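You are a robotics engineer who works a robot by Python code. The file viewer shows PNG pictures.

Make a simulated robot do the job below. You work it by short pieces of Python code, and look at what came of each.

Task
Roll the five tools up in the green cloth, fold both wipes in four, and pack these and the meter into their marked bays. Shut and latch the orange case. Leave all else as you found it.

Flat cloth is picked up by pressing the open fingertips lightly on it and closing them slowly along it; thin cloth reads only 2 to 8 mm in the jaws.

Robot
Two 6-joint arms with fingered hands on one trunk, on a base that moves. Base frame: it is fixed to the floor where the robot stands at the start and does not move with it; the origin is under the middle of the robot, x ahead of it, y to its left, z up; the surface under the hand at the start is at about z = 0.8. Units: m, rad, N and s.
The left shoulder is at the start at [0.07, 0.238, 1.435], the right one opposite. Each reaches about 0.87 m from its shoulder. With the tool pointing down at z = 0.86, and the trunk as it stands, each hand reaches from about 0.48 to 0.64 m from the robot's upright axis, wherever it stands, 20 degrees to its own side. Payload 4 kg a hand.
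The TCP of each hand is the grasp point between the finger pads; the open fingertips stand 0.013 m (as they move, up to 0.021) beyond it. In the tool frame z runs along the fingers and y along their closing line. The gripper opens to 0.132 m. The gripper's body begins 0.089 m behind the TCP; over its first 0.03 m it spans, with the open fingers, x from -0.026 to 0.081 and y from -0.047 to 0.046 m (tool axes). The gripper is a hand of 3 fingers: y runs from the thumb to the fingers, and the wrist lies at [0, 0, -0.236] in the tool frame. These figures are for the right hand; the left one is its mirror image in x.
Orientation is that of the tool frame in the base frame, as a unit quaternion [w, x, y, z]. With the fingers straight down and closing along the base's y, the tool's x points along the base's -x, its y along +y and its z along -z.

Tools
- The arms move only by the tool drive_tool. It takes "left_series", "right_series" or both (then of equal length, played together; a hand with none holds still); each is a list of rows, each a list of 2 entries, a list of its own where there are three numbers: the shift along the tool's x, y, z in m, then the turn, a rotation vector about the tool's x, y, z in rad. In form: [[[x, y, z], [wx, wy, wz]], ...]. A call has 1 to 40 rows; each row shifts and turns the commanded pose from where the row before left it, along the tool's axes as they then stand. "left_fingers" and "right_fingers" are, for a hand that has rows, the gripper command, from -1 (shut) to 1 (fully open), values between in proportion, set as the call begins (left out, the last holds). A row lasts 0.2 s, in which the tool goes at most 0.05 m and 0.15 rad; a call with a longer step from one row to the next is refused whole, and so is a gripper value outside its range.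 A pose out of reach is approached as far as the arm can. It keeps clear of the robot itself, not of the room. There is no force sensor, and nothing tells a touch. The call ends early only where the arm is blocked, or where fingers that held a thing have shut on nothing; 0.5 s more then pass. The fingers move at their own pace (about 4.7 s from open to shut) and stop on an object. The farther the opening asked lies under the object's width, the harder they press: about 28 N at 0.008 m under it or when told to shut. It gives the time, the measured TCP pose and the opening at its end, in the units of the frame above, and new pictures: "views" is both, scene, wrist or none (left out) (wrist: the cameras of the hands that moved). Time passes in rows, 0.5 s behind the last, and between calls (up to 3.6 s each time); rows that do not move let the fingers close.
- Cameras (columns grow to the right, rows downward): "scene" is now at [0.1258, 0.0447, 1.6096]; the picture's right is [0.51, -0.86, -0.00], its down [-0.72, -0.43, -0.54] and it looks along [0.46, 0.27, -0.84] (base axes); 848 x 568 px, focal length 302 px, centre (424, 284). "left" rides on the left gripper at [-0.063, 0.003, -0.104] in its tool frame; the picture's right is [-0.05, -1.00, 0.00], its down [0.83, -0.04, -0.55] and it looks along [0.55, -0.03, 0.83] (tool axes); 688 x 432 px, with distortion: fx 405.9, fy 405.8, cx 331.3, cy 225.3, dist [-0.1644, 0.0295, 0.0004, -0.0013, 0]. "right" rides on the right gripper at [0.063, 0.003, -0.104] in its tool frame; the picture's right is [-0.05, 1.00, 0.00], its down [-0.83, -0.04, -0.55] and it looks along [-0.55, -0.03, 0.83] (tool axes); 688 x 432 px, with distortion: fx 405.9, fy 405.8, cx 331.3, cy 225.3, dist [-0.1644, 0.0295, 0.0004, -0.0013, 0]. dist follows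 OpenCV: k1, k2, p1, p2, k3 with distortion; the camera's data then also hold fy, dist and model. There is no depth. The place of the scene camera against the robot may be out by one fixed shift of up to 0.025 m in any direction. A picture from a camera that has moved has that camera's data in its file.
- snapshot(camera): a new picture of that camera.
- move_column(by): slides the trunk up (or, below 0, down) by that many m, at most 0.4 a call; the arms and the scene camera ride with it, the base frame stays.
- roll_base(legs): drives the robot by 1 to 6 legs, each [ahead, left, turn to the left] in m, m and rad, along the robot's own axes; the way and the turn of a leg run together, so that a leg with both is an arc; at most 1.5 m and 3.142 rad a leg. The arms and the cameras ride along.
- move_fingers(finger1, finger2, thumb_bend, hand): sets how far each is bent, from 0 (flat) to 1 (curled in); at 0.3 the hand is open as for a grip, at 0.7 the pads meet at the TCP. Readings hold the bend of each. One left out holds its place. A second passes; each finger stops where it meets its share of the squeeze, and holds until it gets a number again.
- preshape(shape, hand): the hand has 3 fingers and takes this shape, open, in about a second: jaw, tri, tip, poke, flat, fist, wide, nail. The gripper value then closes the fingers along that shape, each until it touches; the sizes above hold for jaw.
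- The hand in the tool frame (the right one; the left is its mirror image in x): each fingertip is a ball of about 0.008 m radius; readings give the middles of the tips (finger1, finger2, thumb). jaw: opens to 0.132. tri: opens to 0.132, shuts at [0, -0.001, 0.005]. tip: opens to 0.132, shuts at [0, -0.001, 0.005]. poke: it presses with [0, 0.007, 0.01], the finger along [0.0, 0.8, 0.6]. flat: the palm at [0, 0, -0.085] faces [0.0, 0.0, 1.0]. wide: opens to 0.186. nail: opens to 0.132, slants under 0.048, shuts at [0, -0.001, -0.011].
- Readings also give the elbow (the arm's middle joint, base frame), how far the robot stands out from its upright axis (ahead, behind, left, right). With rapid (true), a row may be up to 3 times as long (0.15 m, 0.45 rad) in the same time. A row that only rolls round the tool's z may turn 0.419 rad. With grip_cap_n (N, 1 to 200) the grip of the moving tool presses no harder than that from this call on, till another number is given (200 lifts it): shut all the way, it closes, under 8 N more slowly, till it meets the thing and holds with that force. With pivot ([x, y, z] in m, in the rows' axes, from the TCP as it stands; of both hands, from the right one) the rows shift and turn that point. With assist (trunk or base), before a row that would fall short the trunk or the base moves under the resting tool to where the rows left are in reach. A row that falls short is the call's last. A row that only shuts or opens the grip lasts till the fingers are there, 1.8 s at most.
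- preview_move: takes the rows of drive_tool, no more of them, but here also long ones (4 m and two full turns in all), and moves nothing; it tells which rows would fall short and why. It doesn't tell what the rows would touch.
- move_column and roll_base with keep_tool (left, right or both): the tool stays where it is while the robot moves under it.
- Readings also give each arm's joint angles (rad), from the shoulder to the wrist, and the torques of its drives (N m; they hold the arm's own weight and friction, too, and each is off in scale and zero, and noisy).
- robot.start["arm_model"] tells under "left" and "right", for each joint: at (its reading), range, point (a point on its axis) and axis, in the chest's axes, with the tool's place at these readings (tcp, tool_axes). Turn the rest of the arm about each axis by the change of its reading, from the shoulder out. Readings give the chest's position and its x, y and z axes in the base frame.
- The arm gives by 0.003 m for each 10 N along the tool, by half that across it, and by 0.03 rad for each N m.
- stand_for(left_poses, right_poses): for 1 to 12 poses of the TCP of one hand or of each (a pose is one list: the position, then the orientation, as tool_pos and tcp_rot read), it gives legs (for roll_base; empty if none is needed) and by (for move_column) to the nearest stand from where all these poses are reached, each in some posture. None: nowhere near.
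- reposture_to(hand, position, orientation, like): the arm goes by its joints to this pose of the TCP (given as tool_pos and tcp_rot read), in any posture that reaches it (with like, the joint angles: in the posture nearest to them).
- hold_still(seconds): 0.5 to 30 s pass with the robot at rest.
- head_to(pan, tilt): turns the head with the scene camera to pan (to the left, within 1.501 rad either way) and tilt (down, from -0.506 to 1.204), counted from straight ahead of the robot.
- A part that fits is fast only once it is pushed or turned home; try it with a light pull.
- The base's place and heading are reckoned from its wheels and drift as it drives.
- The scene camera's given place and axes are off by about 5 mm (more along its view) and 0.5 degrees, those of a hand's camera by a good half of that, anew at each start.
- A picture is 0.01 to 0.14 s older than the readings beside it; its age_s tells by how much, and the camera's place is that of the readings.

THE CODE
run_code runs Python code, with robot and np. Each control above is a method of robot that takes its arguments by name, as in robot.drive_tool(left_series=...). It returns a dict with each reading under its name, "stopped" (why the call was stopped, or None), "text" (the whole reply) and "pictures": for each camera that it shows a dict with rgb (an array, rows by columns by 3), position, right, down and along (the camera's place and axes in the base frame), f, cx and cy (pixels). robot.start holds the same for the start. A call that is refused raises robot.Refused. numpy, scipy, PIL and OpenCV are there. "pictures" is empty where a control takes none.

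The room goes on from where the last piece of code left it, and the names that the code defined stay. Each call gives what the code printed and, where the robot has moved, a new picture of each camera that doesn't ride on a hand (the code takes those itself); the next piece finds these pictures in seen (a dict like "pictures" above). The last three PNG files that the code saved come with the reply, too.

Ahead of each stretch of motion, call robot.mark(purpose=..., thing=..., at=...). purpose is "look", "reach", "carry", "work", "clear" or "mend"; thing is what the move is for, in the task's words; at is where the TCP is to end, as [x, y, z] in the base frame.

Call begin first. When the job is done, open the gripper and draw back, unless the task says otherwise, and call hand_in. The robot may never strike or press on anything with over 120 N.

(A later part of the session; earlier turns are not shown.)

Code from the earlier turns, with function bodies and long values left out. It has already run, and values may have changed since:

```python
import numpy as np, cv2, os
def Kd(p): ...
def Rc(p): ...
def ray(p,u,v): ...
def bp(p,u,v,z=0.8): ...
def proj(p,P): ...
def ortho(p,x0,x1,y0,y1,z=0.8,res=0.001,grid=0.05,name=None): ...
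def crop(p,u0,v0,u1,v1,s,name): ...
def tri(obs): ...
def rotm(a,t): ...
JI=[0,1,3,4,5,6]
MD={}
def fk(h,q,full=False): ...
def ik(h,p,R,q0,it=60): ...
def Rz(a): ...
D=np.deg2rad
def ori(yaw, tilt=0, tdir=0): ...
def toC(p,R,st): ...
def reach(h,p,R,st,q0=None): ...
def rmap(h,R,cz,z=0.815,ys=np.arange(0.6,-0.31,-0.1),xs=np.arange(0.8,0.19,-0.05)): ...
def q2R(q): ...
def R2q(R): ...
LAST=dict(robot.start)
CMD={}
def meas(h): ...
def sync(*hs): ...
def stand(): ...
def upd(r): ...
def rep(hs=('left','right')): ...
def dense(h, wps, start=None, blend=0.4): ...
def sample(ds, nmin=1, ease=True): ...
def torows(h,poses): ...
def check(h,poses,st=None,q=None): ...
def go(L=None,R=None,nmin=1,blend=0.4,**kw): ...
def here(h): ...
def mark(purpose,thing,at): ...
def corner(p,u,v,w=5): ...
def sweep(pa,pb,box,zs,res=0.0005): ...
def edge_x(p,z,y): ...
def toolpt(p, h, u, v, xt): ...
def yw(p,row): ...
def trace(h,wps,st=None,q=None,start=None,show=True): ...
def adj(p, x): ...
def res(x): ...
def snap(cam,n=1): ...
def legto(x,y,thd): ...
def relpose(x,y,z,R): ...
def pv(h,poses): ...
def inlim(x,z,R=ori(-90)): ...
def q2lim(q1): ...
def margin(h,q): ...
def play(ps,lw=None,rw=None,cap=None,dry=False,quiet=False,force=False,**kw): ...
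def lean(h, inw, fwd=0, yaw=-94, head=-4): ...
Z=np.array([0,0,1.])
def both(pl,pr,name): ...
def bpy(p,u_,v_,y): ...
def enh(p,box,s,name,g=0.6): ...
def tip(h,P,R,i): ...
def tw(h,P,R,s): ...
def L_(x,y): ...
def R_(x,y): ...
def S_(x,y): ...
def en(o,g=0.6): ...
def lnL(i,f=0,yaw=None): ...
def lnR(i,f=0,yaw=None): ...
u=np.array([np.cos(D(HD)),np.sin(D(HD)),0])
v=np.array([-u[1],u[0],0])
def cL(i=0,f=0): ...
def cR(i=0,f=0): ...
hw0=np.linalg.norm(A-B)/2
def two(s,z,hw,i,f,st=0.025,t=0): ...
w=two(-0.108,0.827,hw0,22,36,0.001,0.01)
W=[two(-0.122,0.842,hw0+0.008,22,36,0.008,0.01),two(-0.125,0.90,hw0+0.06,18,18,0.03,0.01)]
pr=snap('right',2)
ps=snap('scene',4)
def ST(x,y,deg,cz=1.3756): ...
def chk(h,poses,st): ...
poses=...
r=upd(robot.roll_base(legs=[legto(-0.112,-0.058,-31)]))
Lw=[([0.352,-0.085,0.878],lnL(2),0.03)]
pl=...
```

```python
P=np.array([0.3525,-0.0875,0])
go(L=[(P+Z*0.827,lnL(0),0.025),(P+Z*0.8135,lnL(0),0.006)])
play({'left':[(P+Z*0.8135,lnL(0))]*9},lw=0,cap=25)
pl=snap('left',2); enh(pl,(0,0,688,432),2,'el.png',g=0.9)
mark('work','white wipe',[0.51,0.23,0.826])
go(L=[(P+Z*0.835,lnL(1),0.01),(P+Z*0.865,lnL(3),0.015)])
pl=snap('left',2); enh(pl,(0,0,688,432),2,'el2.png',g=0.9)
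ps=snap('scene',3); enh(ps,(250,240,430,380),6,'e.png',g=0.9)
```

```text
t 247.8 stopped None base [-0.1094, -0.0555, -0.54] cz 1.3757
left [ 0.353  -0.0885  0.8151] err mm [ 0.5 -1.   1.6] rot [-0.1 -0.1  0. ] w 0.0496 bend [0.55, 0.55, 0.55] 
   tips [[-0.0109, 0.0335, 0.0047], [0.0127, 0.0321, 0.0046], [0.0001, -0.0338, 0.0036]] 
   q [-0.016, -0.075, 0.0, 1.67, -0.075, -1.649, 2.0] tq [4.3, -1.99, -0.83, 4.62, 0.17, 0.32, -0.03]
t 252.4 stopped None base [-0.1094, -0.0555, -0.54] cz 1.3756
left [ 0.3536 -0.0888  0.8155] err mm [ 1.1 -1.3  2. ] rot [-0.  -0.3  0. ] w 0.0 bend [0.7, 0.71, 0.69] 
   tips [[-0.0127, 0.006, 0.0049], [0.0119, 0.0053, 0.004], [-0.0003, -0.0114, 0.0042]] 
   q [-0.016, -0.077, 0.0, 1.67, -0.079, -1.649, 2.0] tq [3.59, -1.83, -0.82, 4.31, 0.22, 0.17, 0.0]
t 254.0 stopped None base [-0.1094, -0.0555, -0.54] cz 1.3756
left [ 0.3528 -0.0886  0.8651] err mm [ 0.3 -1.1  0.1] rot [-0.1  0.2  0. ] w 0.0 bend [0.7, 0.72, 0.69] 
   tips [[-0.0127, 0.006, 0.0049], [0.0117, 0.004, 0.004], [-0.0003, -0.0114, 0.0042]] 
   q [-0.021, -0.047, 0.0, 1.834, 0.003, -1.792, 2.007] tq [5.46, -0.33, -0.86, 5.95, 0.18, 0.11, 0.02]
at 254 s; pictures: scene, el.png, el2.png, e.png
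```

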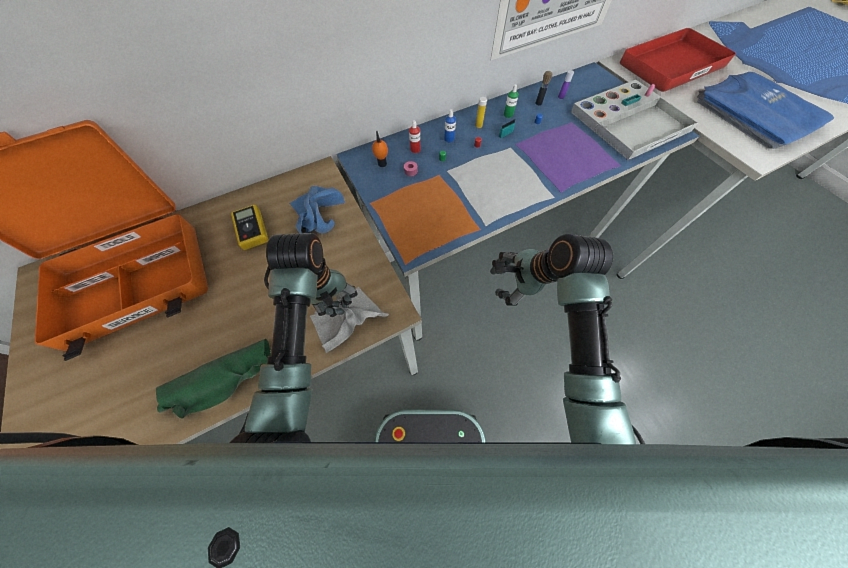

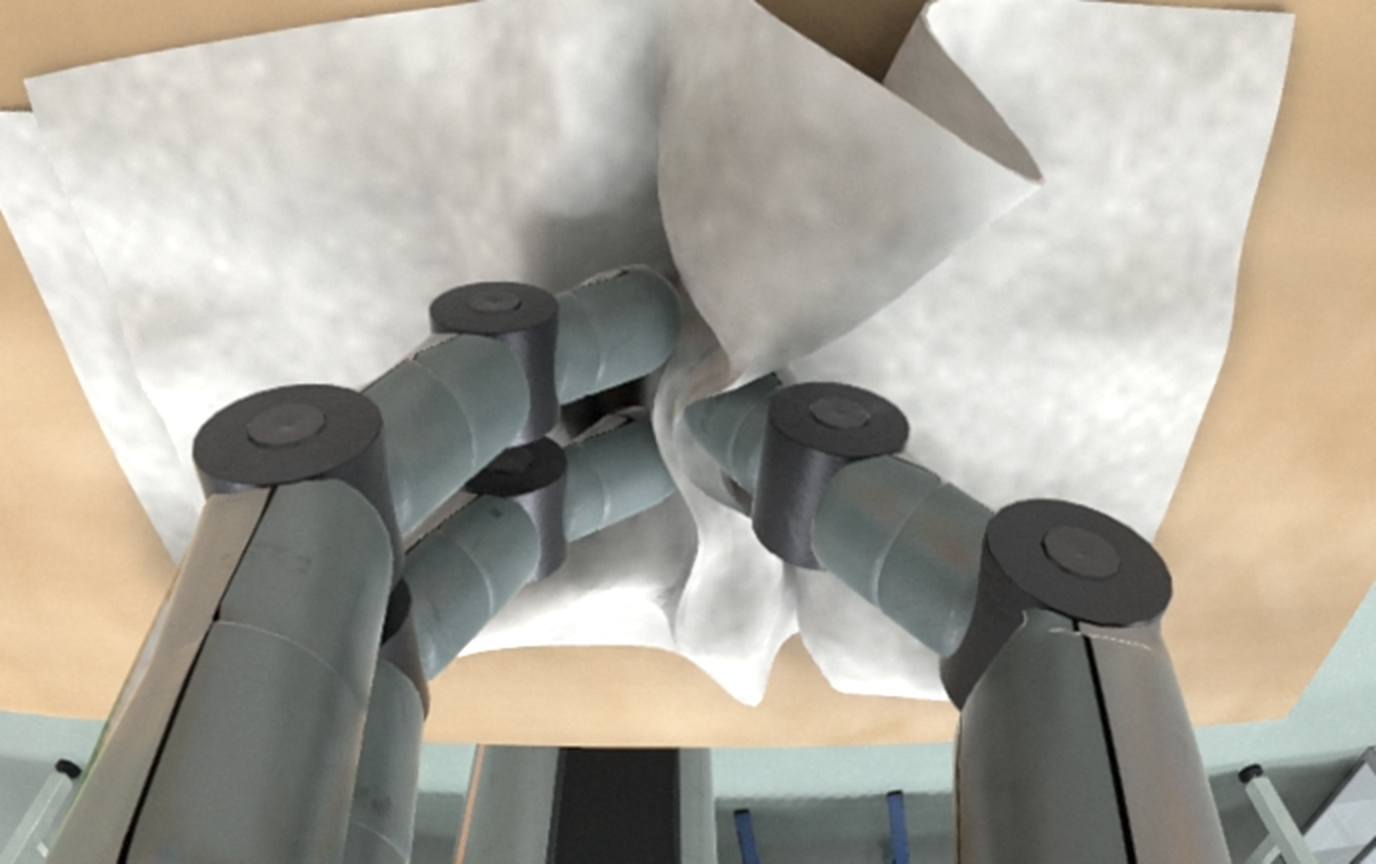

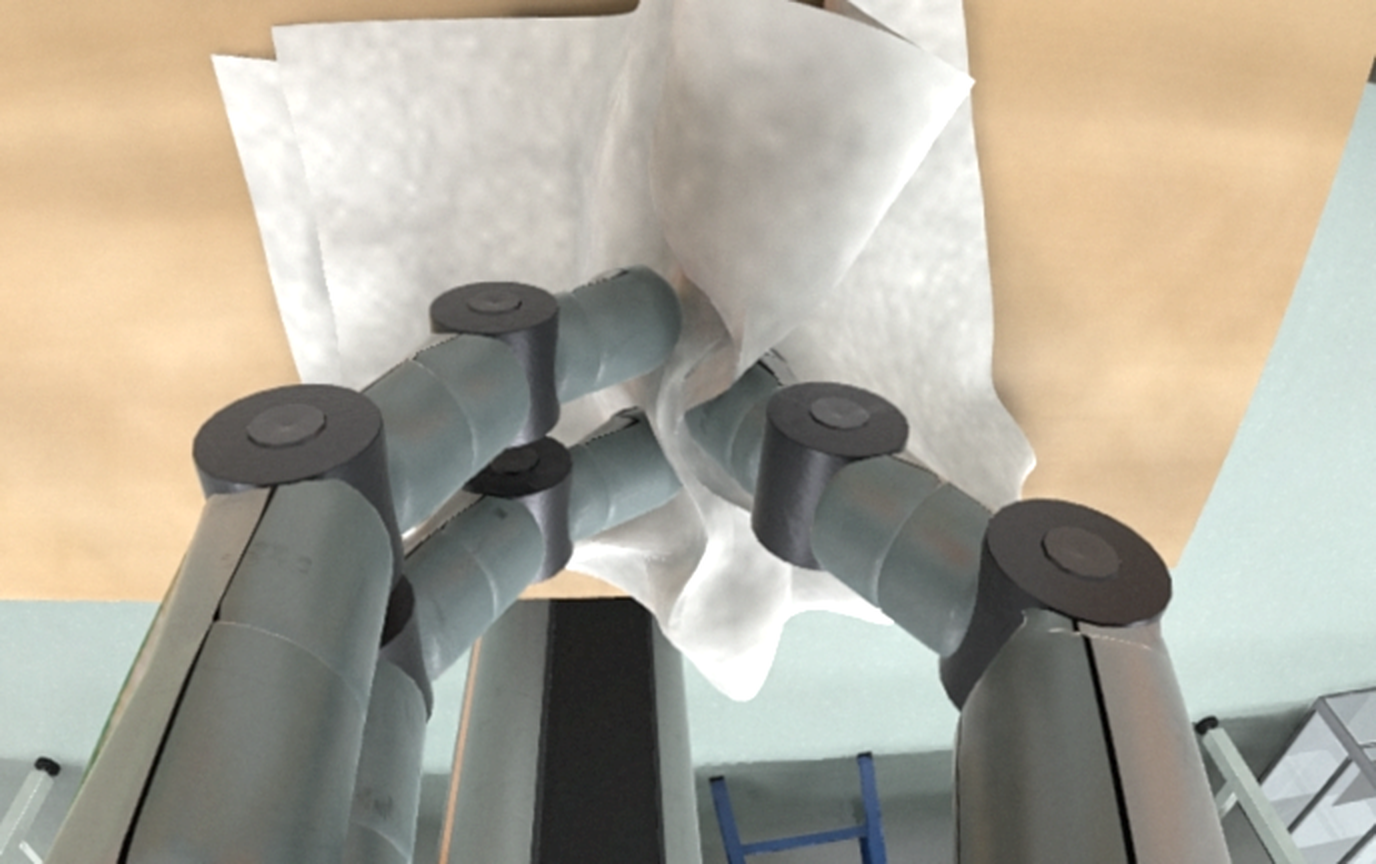

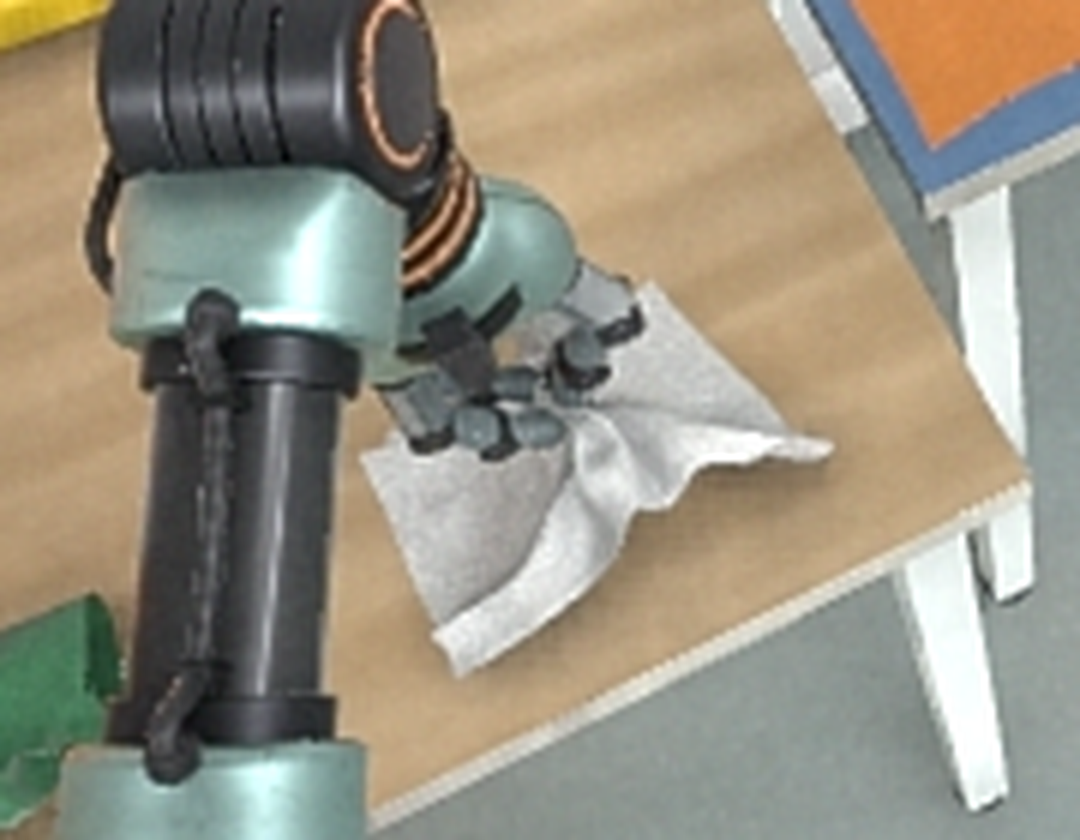

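```python
go(L=[(P+Z*0.925+v*0.005+u*0.01,lnL(7),0.02),([0.43,-0.01,0.95],lnL(4),0.025),([0.495,0.085,0.945],lnL(2),0.025)])
pl=snap('left',2); enh(pl,(0,0,688,432),2,'el2.png',g=0.9)
ps=snap('scene',3); enh(ps,(170,200,350,340),6,'e.png',g=0.9)
pr=snap('right',2); enh(pr,(0,0,688,432),2,'er.png',g=0.9)
```

```text
t 257.7 stopped None base [-0.1094, -0.0555, -0.54] cz 1.3756
left [0.4954 0.0842 0.944 ] err mm [ 0.4 -0.8 -1. ] rot [-0.3 -0.1  0.2] w 0.0 bend [0.7, 0.72, 0.69] 
   tips [[-0.0127, 0.006, 0.0049], [0.0117, 0.004, 0.004], [-0.0003, -0.0114, 0.0042]] 
   q [0.108, 0.721, 0.0, 1.7, 0.766, -1.751, 2.103] tq [5.75, 12.84, -0.88, 5.06, 0.06, 0.16, 0.01]
at 258 s; pictures: scene, el2.png, e.png, er.png
```

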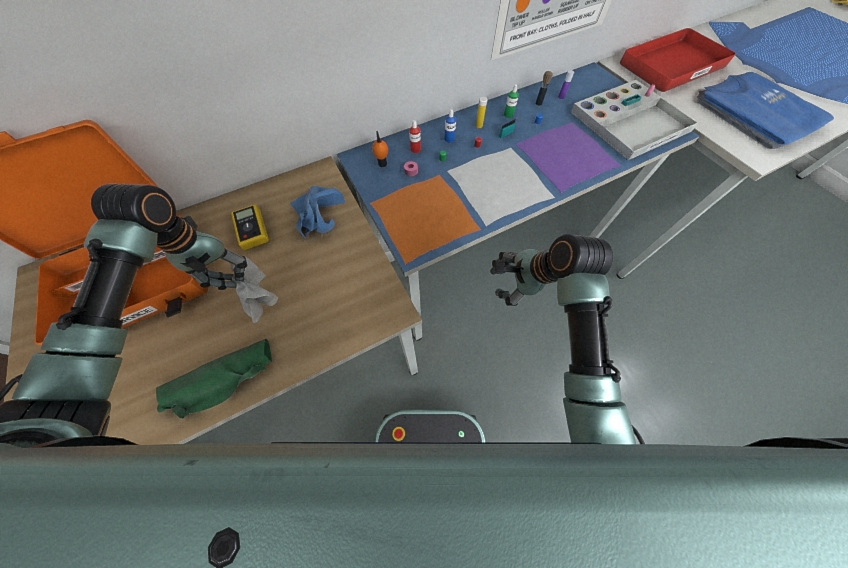

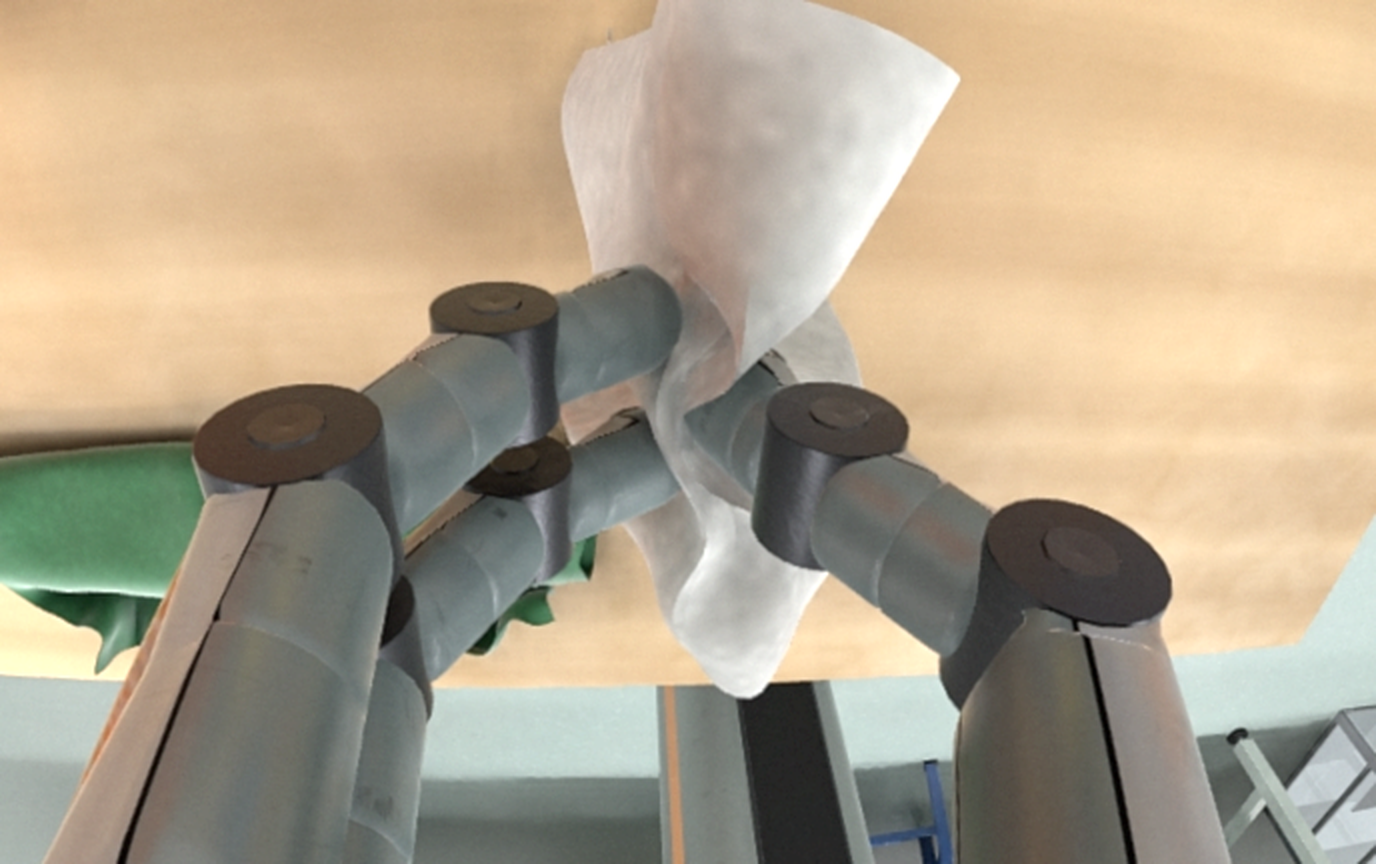

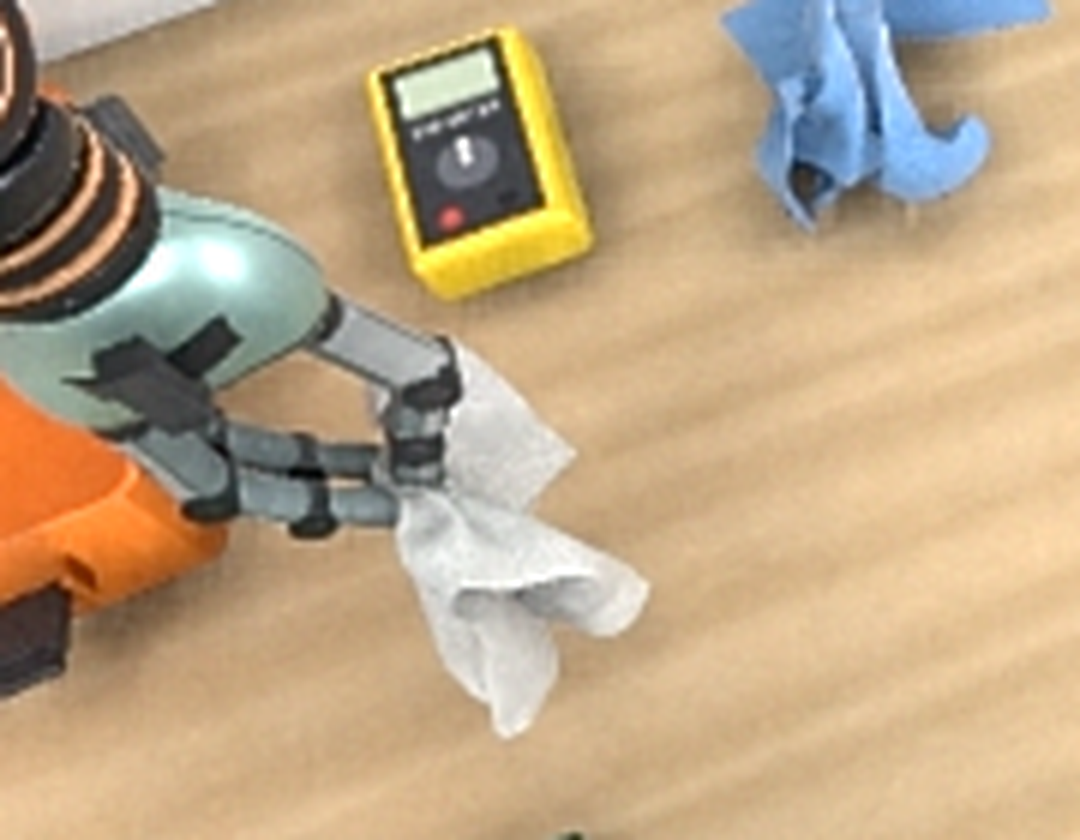

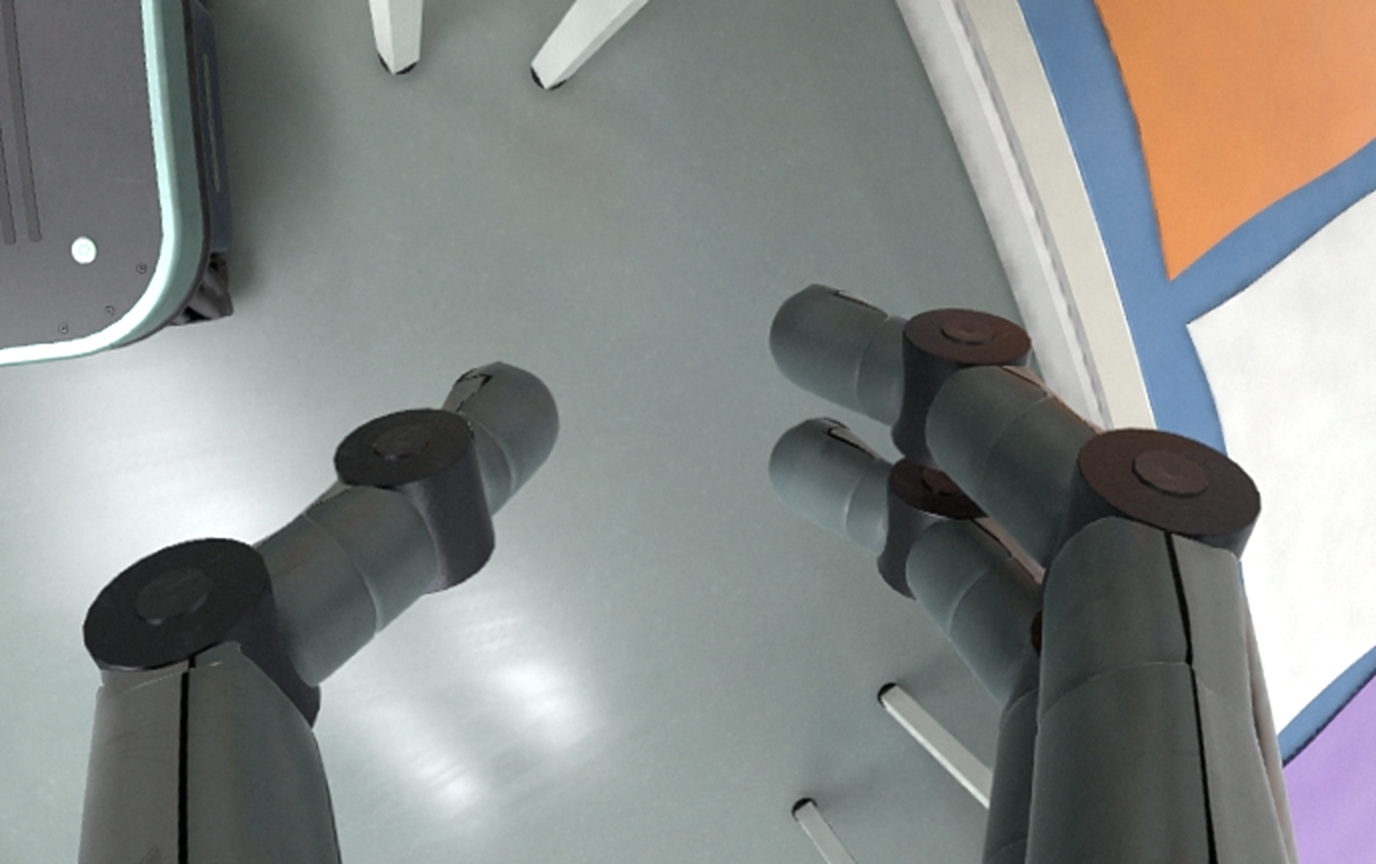

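```python
Lw=[([0.495,0.108,0.920],lnL(6),0.015),([0.498,0.15,0.885],lnL(16),0.018),([0.501,0.195,0.847],lnL(28),0.018),([0.503,0.226,0.826],lnL(36),0.012)]
if go(L=Lw,dry=True):
    go(L=Lw)
    pl=snap('left',2); enh(pl,(0,0,688,432),2,'el2.png',g=0.9)
    ps=snap('scene',3); enh(ps,(150,240,310,380),6,'e.png',g=0.9)
```

```text
left 13 rows; margin, ik err, q (np.float64(0.282), np.float64(0.0002), array([ 0.19,  0.84,  0.  ,  0.58,  1.55, -1.38,  1.04]))
every row is in reach
left fingertips at the last pose, as now bent (base frame): [[0.516, 0.225, 0.817], [0.492, 0.227, 0.82], [0.503, 0.214, 0.828]]
t 261.7 stopped None base [-0.1094, -0.0555, -0.54] cz 1.3756
left [0.5044 0.2253 0.8252] err mm [ 1.4 -0.7 -0.8] rot [-0.1 -0.  -0. ] w 0.0 bend [0.7, 0.72, 0.69] 
   tips [[-0.0127, 0.006, 0.0049], [0.0117, 0.004, 0.004], [-0.0003, -0.0114, 0.0042]] 
   q [0.176, 0.846, 0.0, 0.602, 1.569, -1.379, 1.052] tq [4.9, 19.08, -0.85, 2.63, 0.4, -0.29, -0.01]
at 262 s; pictures: scene, el2.png, e.png
```

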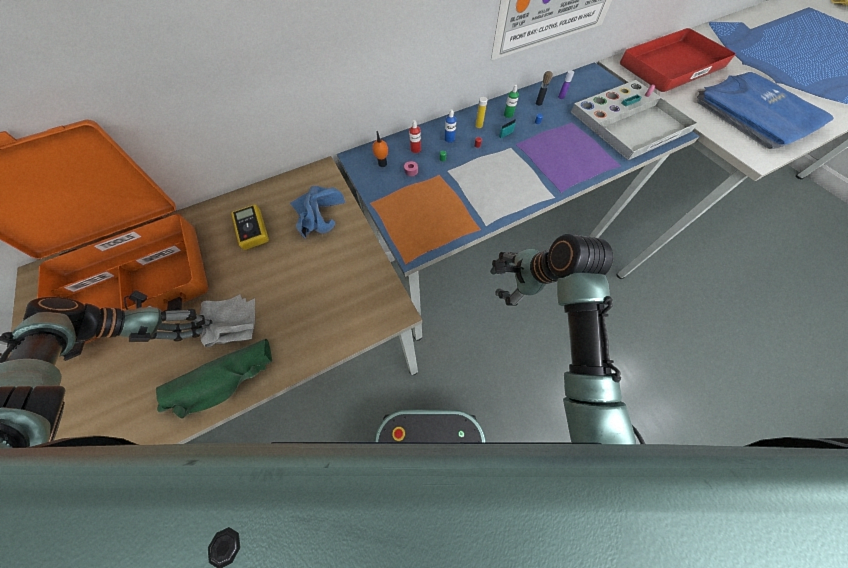

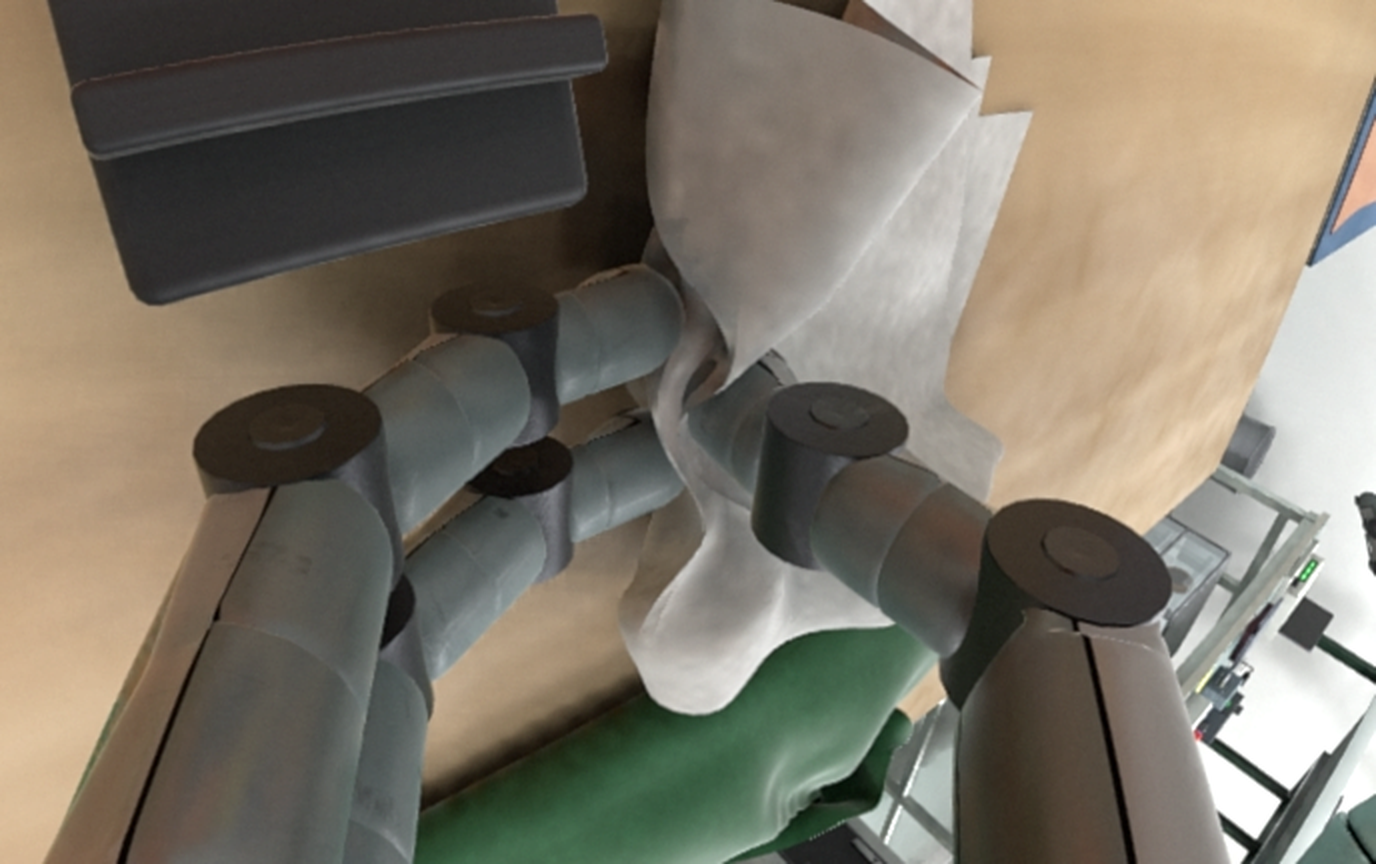

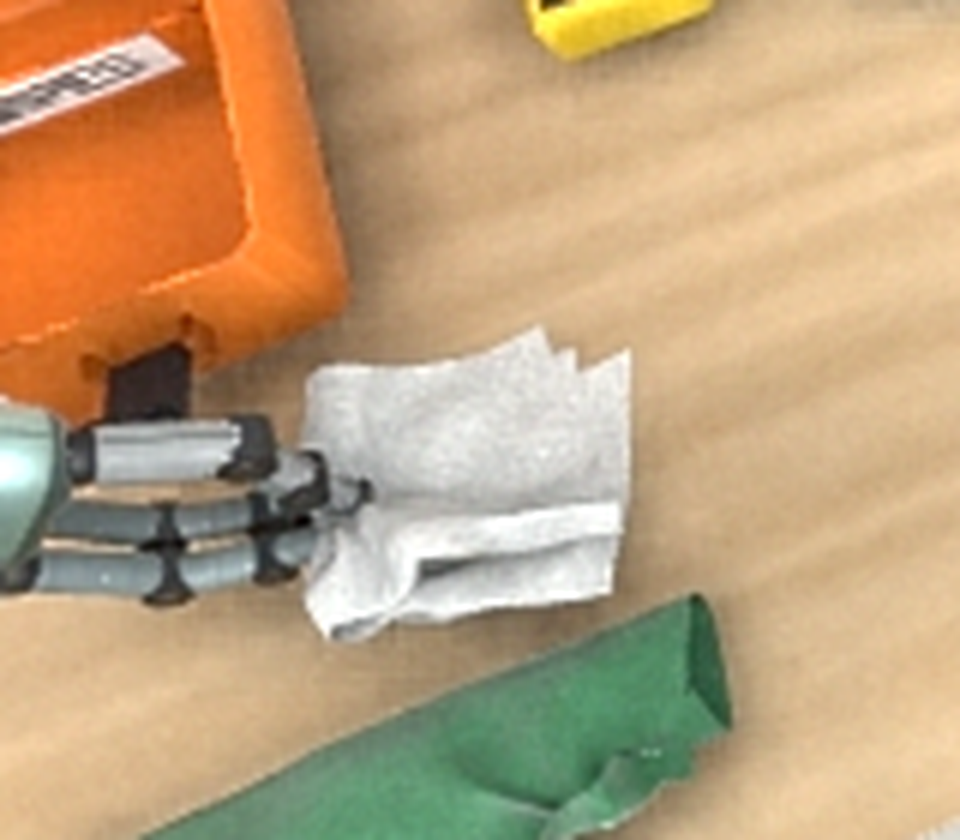

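```python
mark('clear','white wipe',[0.49,0.24,0.93])
go(L=[([0.503,0.229,0.830],lnL(36),0.001)],lw=0.026,nmin=5,quiet=True)
go(L=[([0.503,0.243,0.852],lnL(34),0.01),([0.50,0.21,0.925],lnL(10),0.03)],lw=0.032)
pl=snap('left',3); enh(pl,(0,0,688,432),2,'el2.png',g=0.9)
ps=snap('scene',4); ortho(ps,0.38,0.62,0.04,0.30,z=0.806,res=0.00025,grid=0.02,name='o.png')
ortho(pl,0.38,0.62,0.04,0.30,z=0.806,res=0.00025,grid=0.02,name='o2.png')
```

```text
t 265.6 stopped None base [-0.1094, -0.0555, -0.54] cz 1.3756
left [0.5009 0.2097 0.9246] err mm [ 0.9 -0.3 -0.4] rot [-0.1  0.3  0.1] w 0.0326 bend [0.6, 0.6, 0.6] 
   tips [[-0.0119, 0.0238, 0.0051], [0.0118, 0.0234, 0.0046], [-0.0002, -0.0252, 0.004]] 
   q [-0.257, 1.197, 0.0, 1.511, 1.388, -1.236, 1.901] tq [4.28, 19.62, -0.9, 1.65, 0.26, 0.06, -0.03]
at 266 s; pictures: scene, el2.png, o.png, o2.png
```

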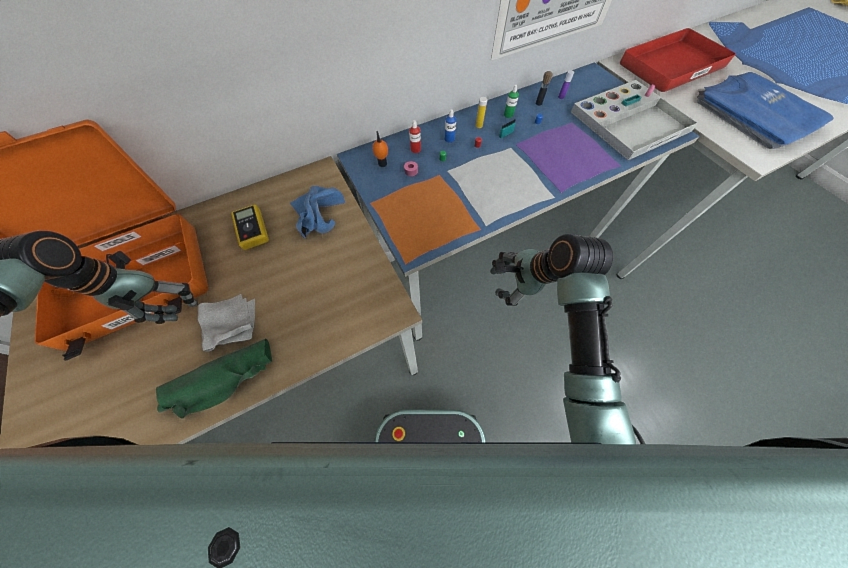

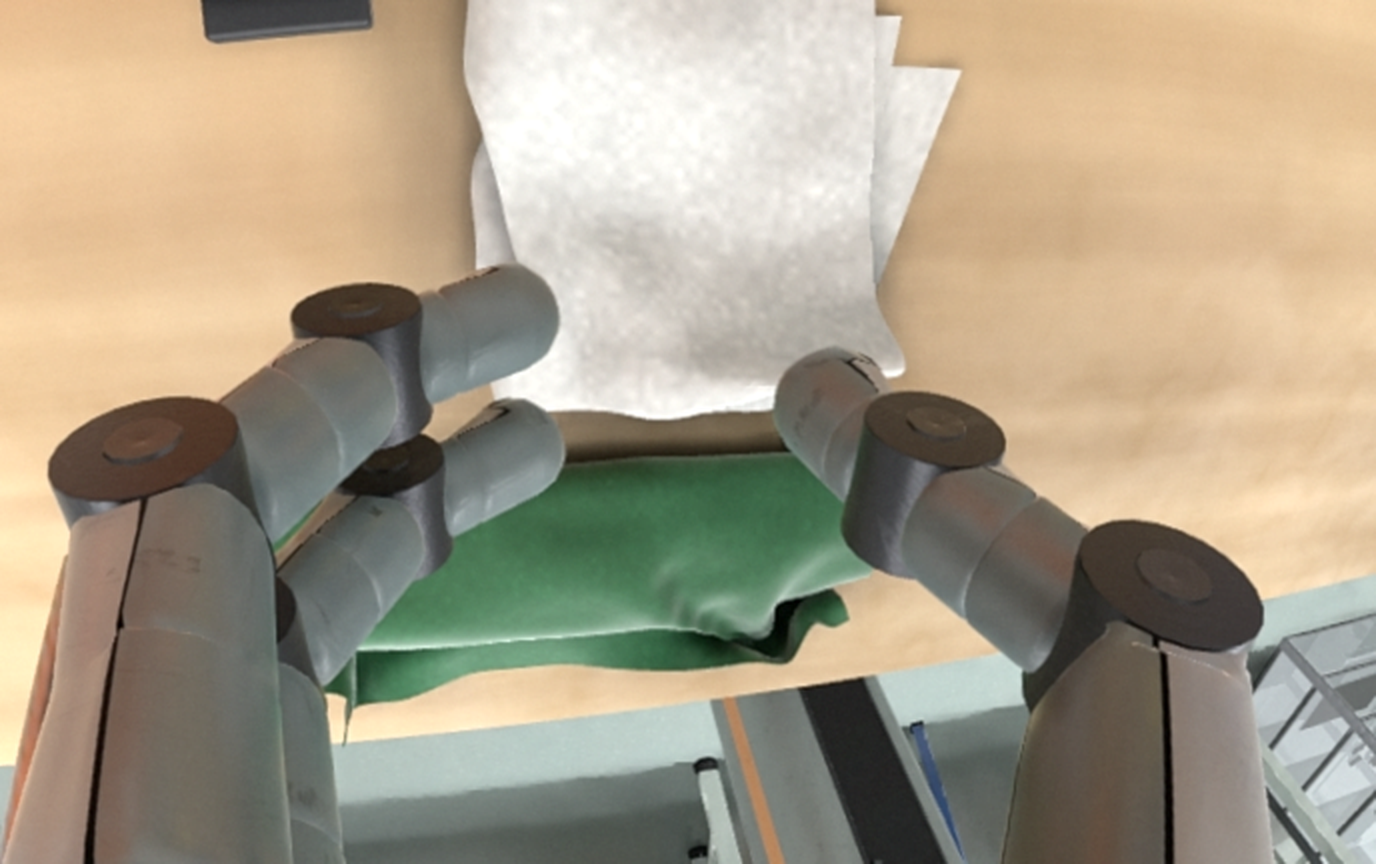

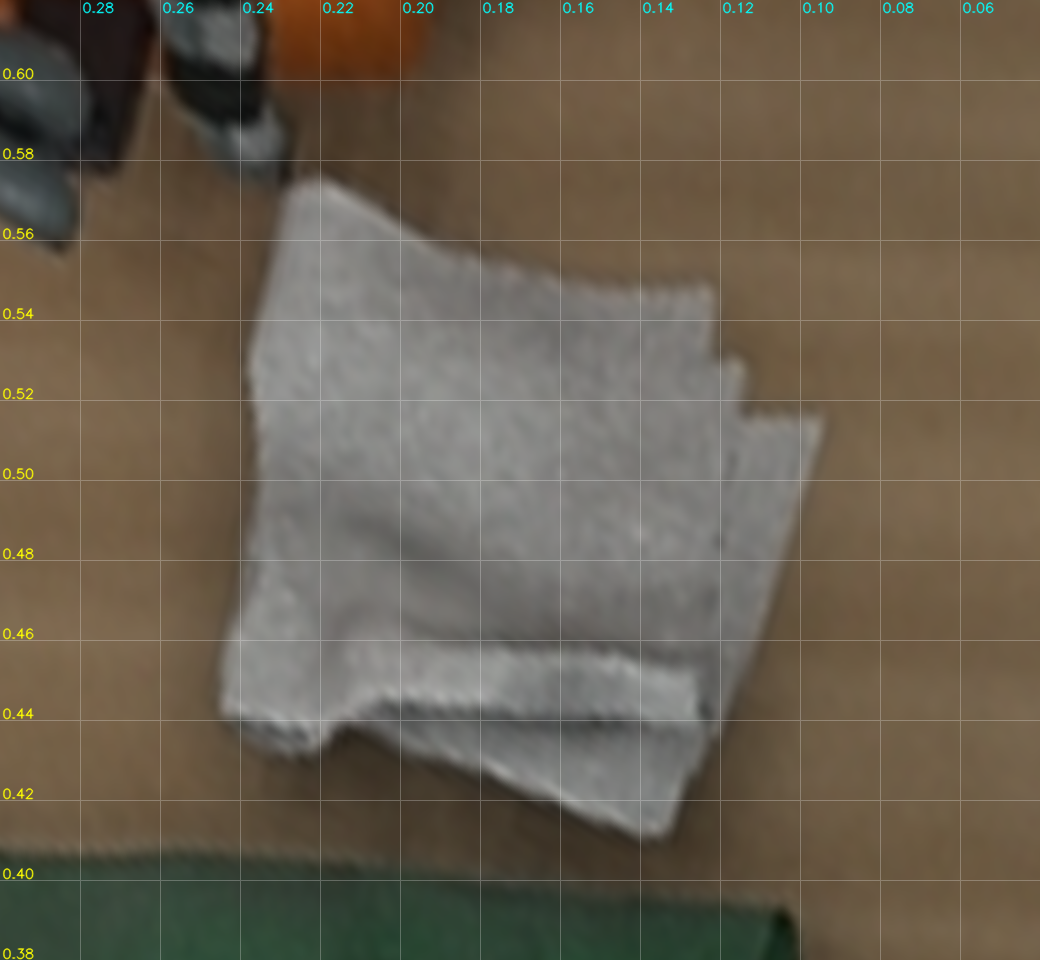

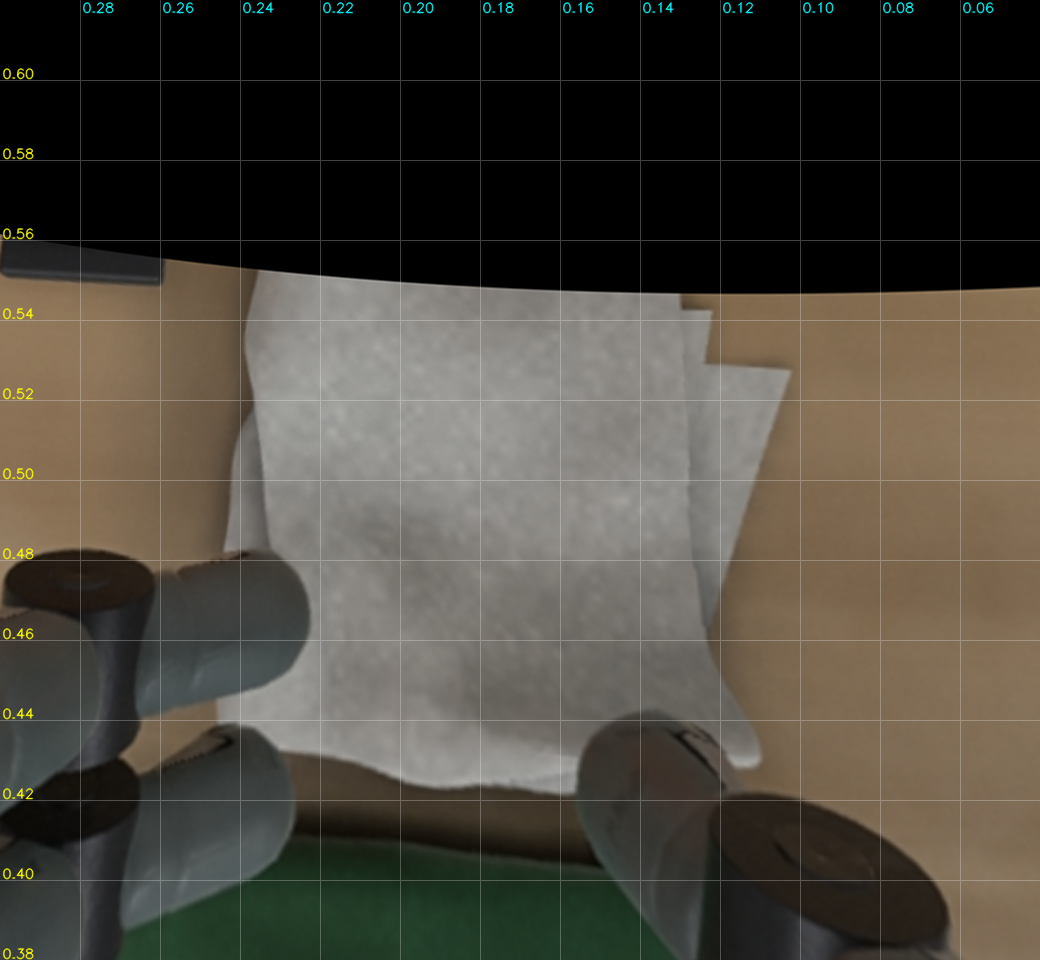

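```python
pr=snap('right',2); st=stand(); bx,by,bt=LAST['robot x, y, heading']
def rel(p): return (Rz(-bt)@(np.array(p)-[bx,by,0])).round(3)
print('leg feet (right cam)',bp(pr,398/2,70/2,0.0).round(3),bp(pr,548/2,85/2,0.0).round(3))
print('leg foot scene',bp(ps,412,373,0.0).round(3))
print([ (k,LAST[k]) for k in LAST if 'stands' in k or 'out' in k])
enh(ps,(280,170,360,250),12,'e.png',g=0.8)
enh(pr,(0,0,400,300),3,'er.png',g=0.8)
```

```text
leg feet (right cam) [ 0.284 -0.221  0.   ] [ 0.423 -0.328  0.   ]
leg foot scene [ 0.272 -0.219  0.   ]
[('stands out', [0.51, 0.27, 0.63, 0.29]), ("left joints allow a turn about the tool's z of", [4.887, -1.047]), ("right joints allow a turn about the tool's z of", [2.967, -2.967]), ('right hand out of reach, approached as far as the arm can', "row 7 (row 7: the arm would meet the robot's body; short by 0.019 m and 0.017 rad)")]
at 266 s; pictures: e.png, er.png
```

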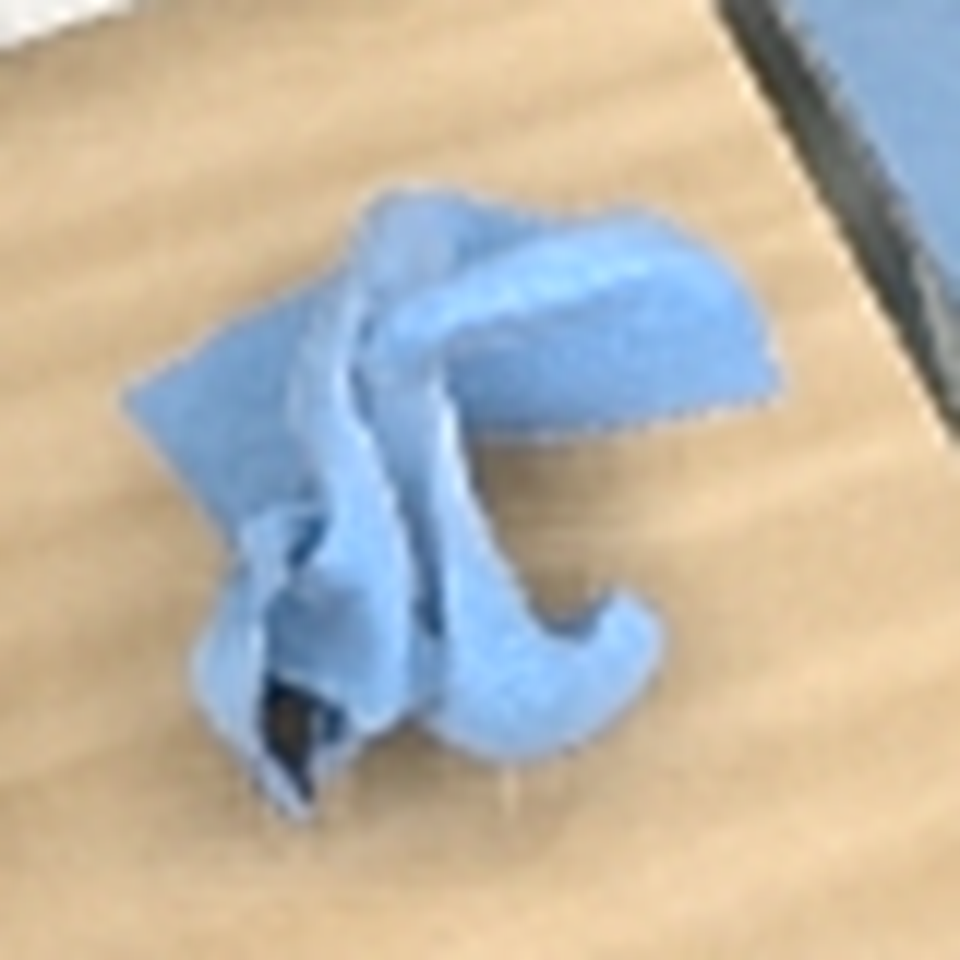

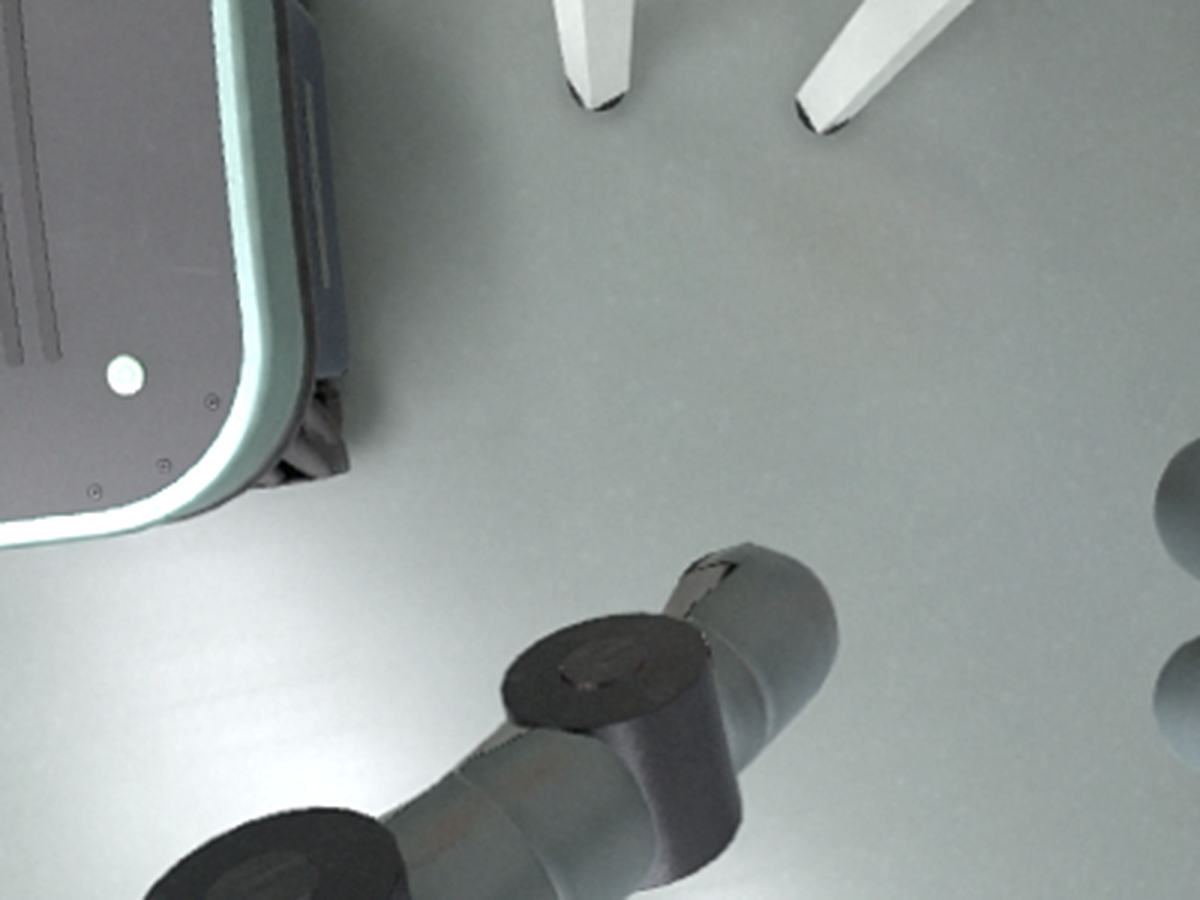

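```python
print(LAST['left_elbow'] if 'left_elbow' in LAST else [k for k in LAST])
for cz in (1.3756,1.30):
  st=ST(0,0,0,cz)
  for x in (0.62,0.64,0.66,0.68):
    out=[]
    for f in (0,6,12,18,24,30):
        for nm,yaw,i in (('flip',-180,0.4*f),('norm',0,-0.4*f)):
            q,e=reach('left',np.array([x,0.06,0.8123]),lean('left',i,f,yaw,0),st)
            if e<0.0005: out.append((nm,f,round(float(margin('left',q)),2),round(float(q[3]),2)))
    print(cz,x,out)
```

```text
[0.225, 0.366, 1.255]
1.3756 0.62 [('flip', 12, -0.01, 0.67), ('norm', 12, -0.05, 0.49), ('flip', 18, -0.05, 0.86), ('norm', 18, -0.1, 0.67), ('flip', 24, -0.08, 0.98), ('norm', 24, -0.16, 0.76), ('flip', 30, -0.09, 1.06)]
1.3756 0.64 [('flip', 12, 0.04, 0.36), ('flip', 18, 0.01, 0.69), ('norm', 18, -0.05, 0.38), ('flip', 24, -0.03, 0.84), ('norm', 24, -0.1, 0.56), ('flip', 30, -0.05, 0.94), ('norm', 30, -0.15, 0.63)]
1.3756 0.66 [('flip', 18, 0.05, 0.4), ('flip', 24, 0.02, 0.67), ('flip', 30, -0.0, 0.8), ('norm', 30, -0.08, 0.3)]
1.3756 0.68 [('flip', 24, 0.07, 0.36), ('flip', 30, 0.05, 0.6)]
1.3 0.62 [('flip', 0, 0.0, 0.55), ('norm', 0, 0.0, 0.55), ('flip', 6, -0.04, 0.84), ('norm', 6, -0.06, 0.78), ('flip', 12, -0.07, 1.03), ('norm', 12, -0.12, 0.93), ('flip', 18, -0.11, 1.17), ('flip', 24, -0.14, 1.27), ('flip', 30, -0.14, 1.34)]
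1.3 0.64 [('flip', 6, 0.0, 0.64), ('norm', 6, -0.02, 0.56), ('flip', 12, -0.03, 0.88), ('norm', 12, -0.08, 0.77), ('flip', 18, -0.06, 1.05), ('norm', 18, -0.14, 0.9), ('flip', 24, -0.09, 1.16), ('flip', 30, -0.12, 1.25)]
1.3 0.66 [('flip', 12, 0.01, 0.7), ('norm', 12, -0.03, 0.54), ('flip', 18, -0.01, 0.91), ('norm', 18, -0.09, 0.73), ('flip', 24, -0.04, 1.04), ('flip', 30, -0.07, 1.14)]
1.3 0.68 [('flip', 12, 0.05, 0.4), ('flip', 18, 0.02, 0.73), ('norm', 18, -0.04, 0.47), ('flip', 24, 0.0, 0.9), ('norm', 24, -0.1, 0.66), ('flip', 30, -0.02, 1.02)]
at 266 s; pictures: none, as the robot has not moved
```

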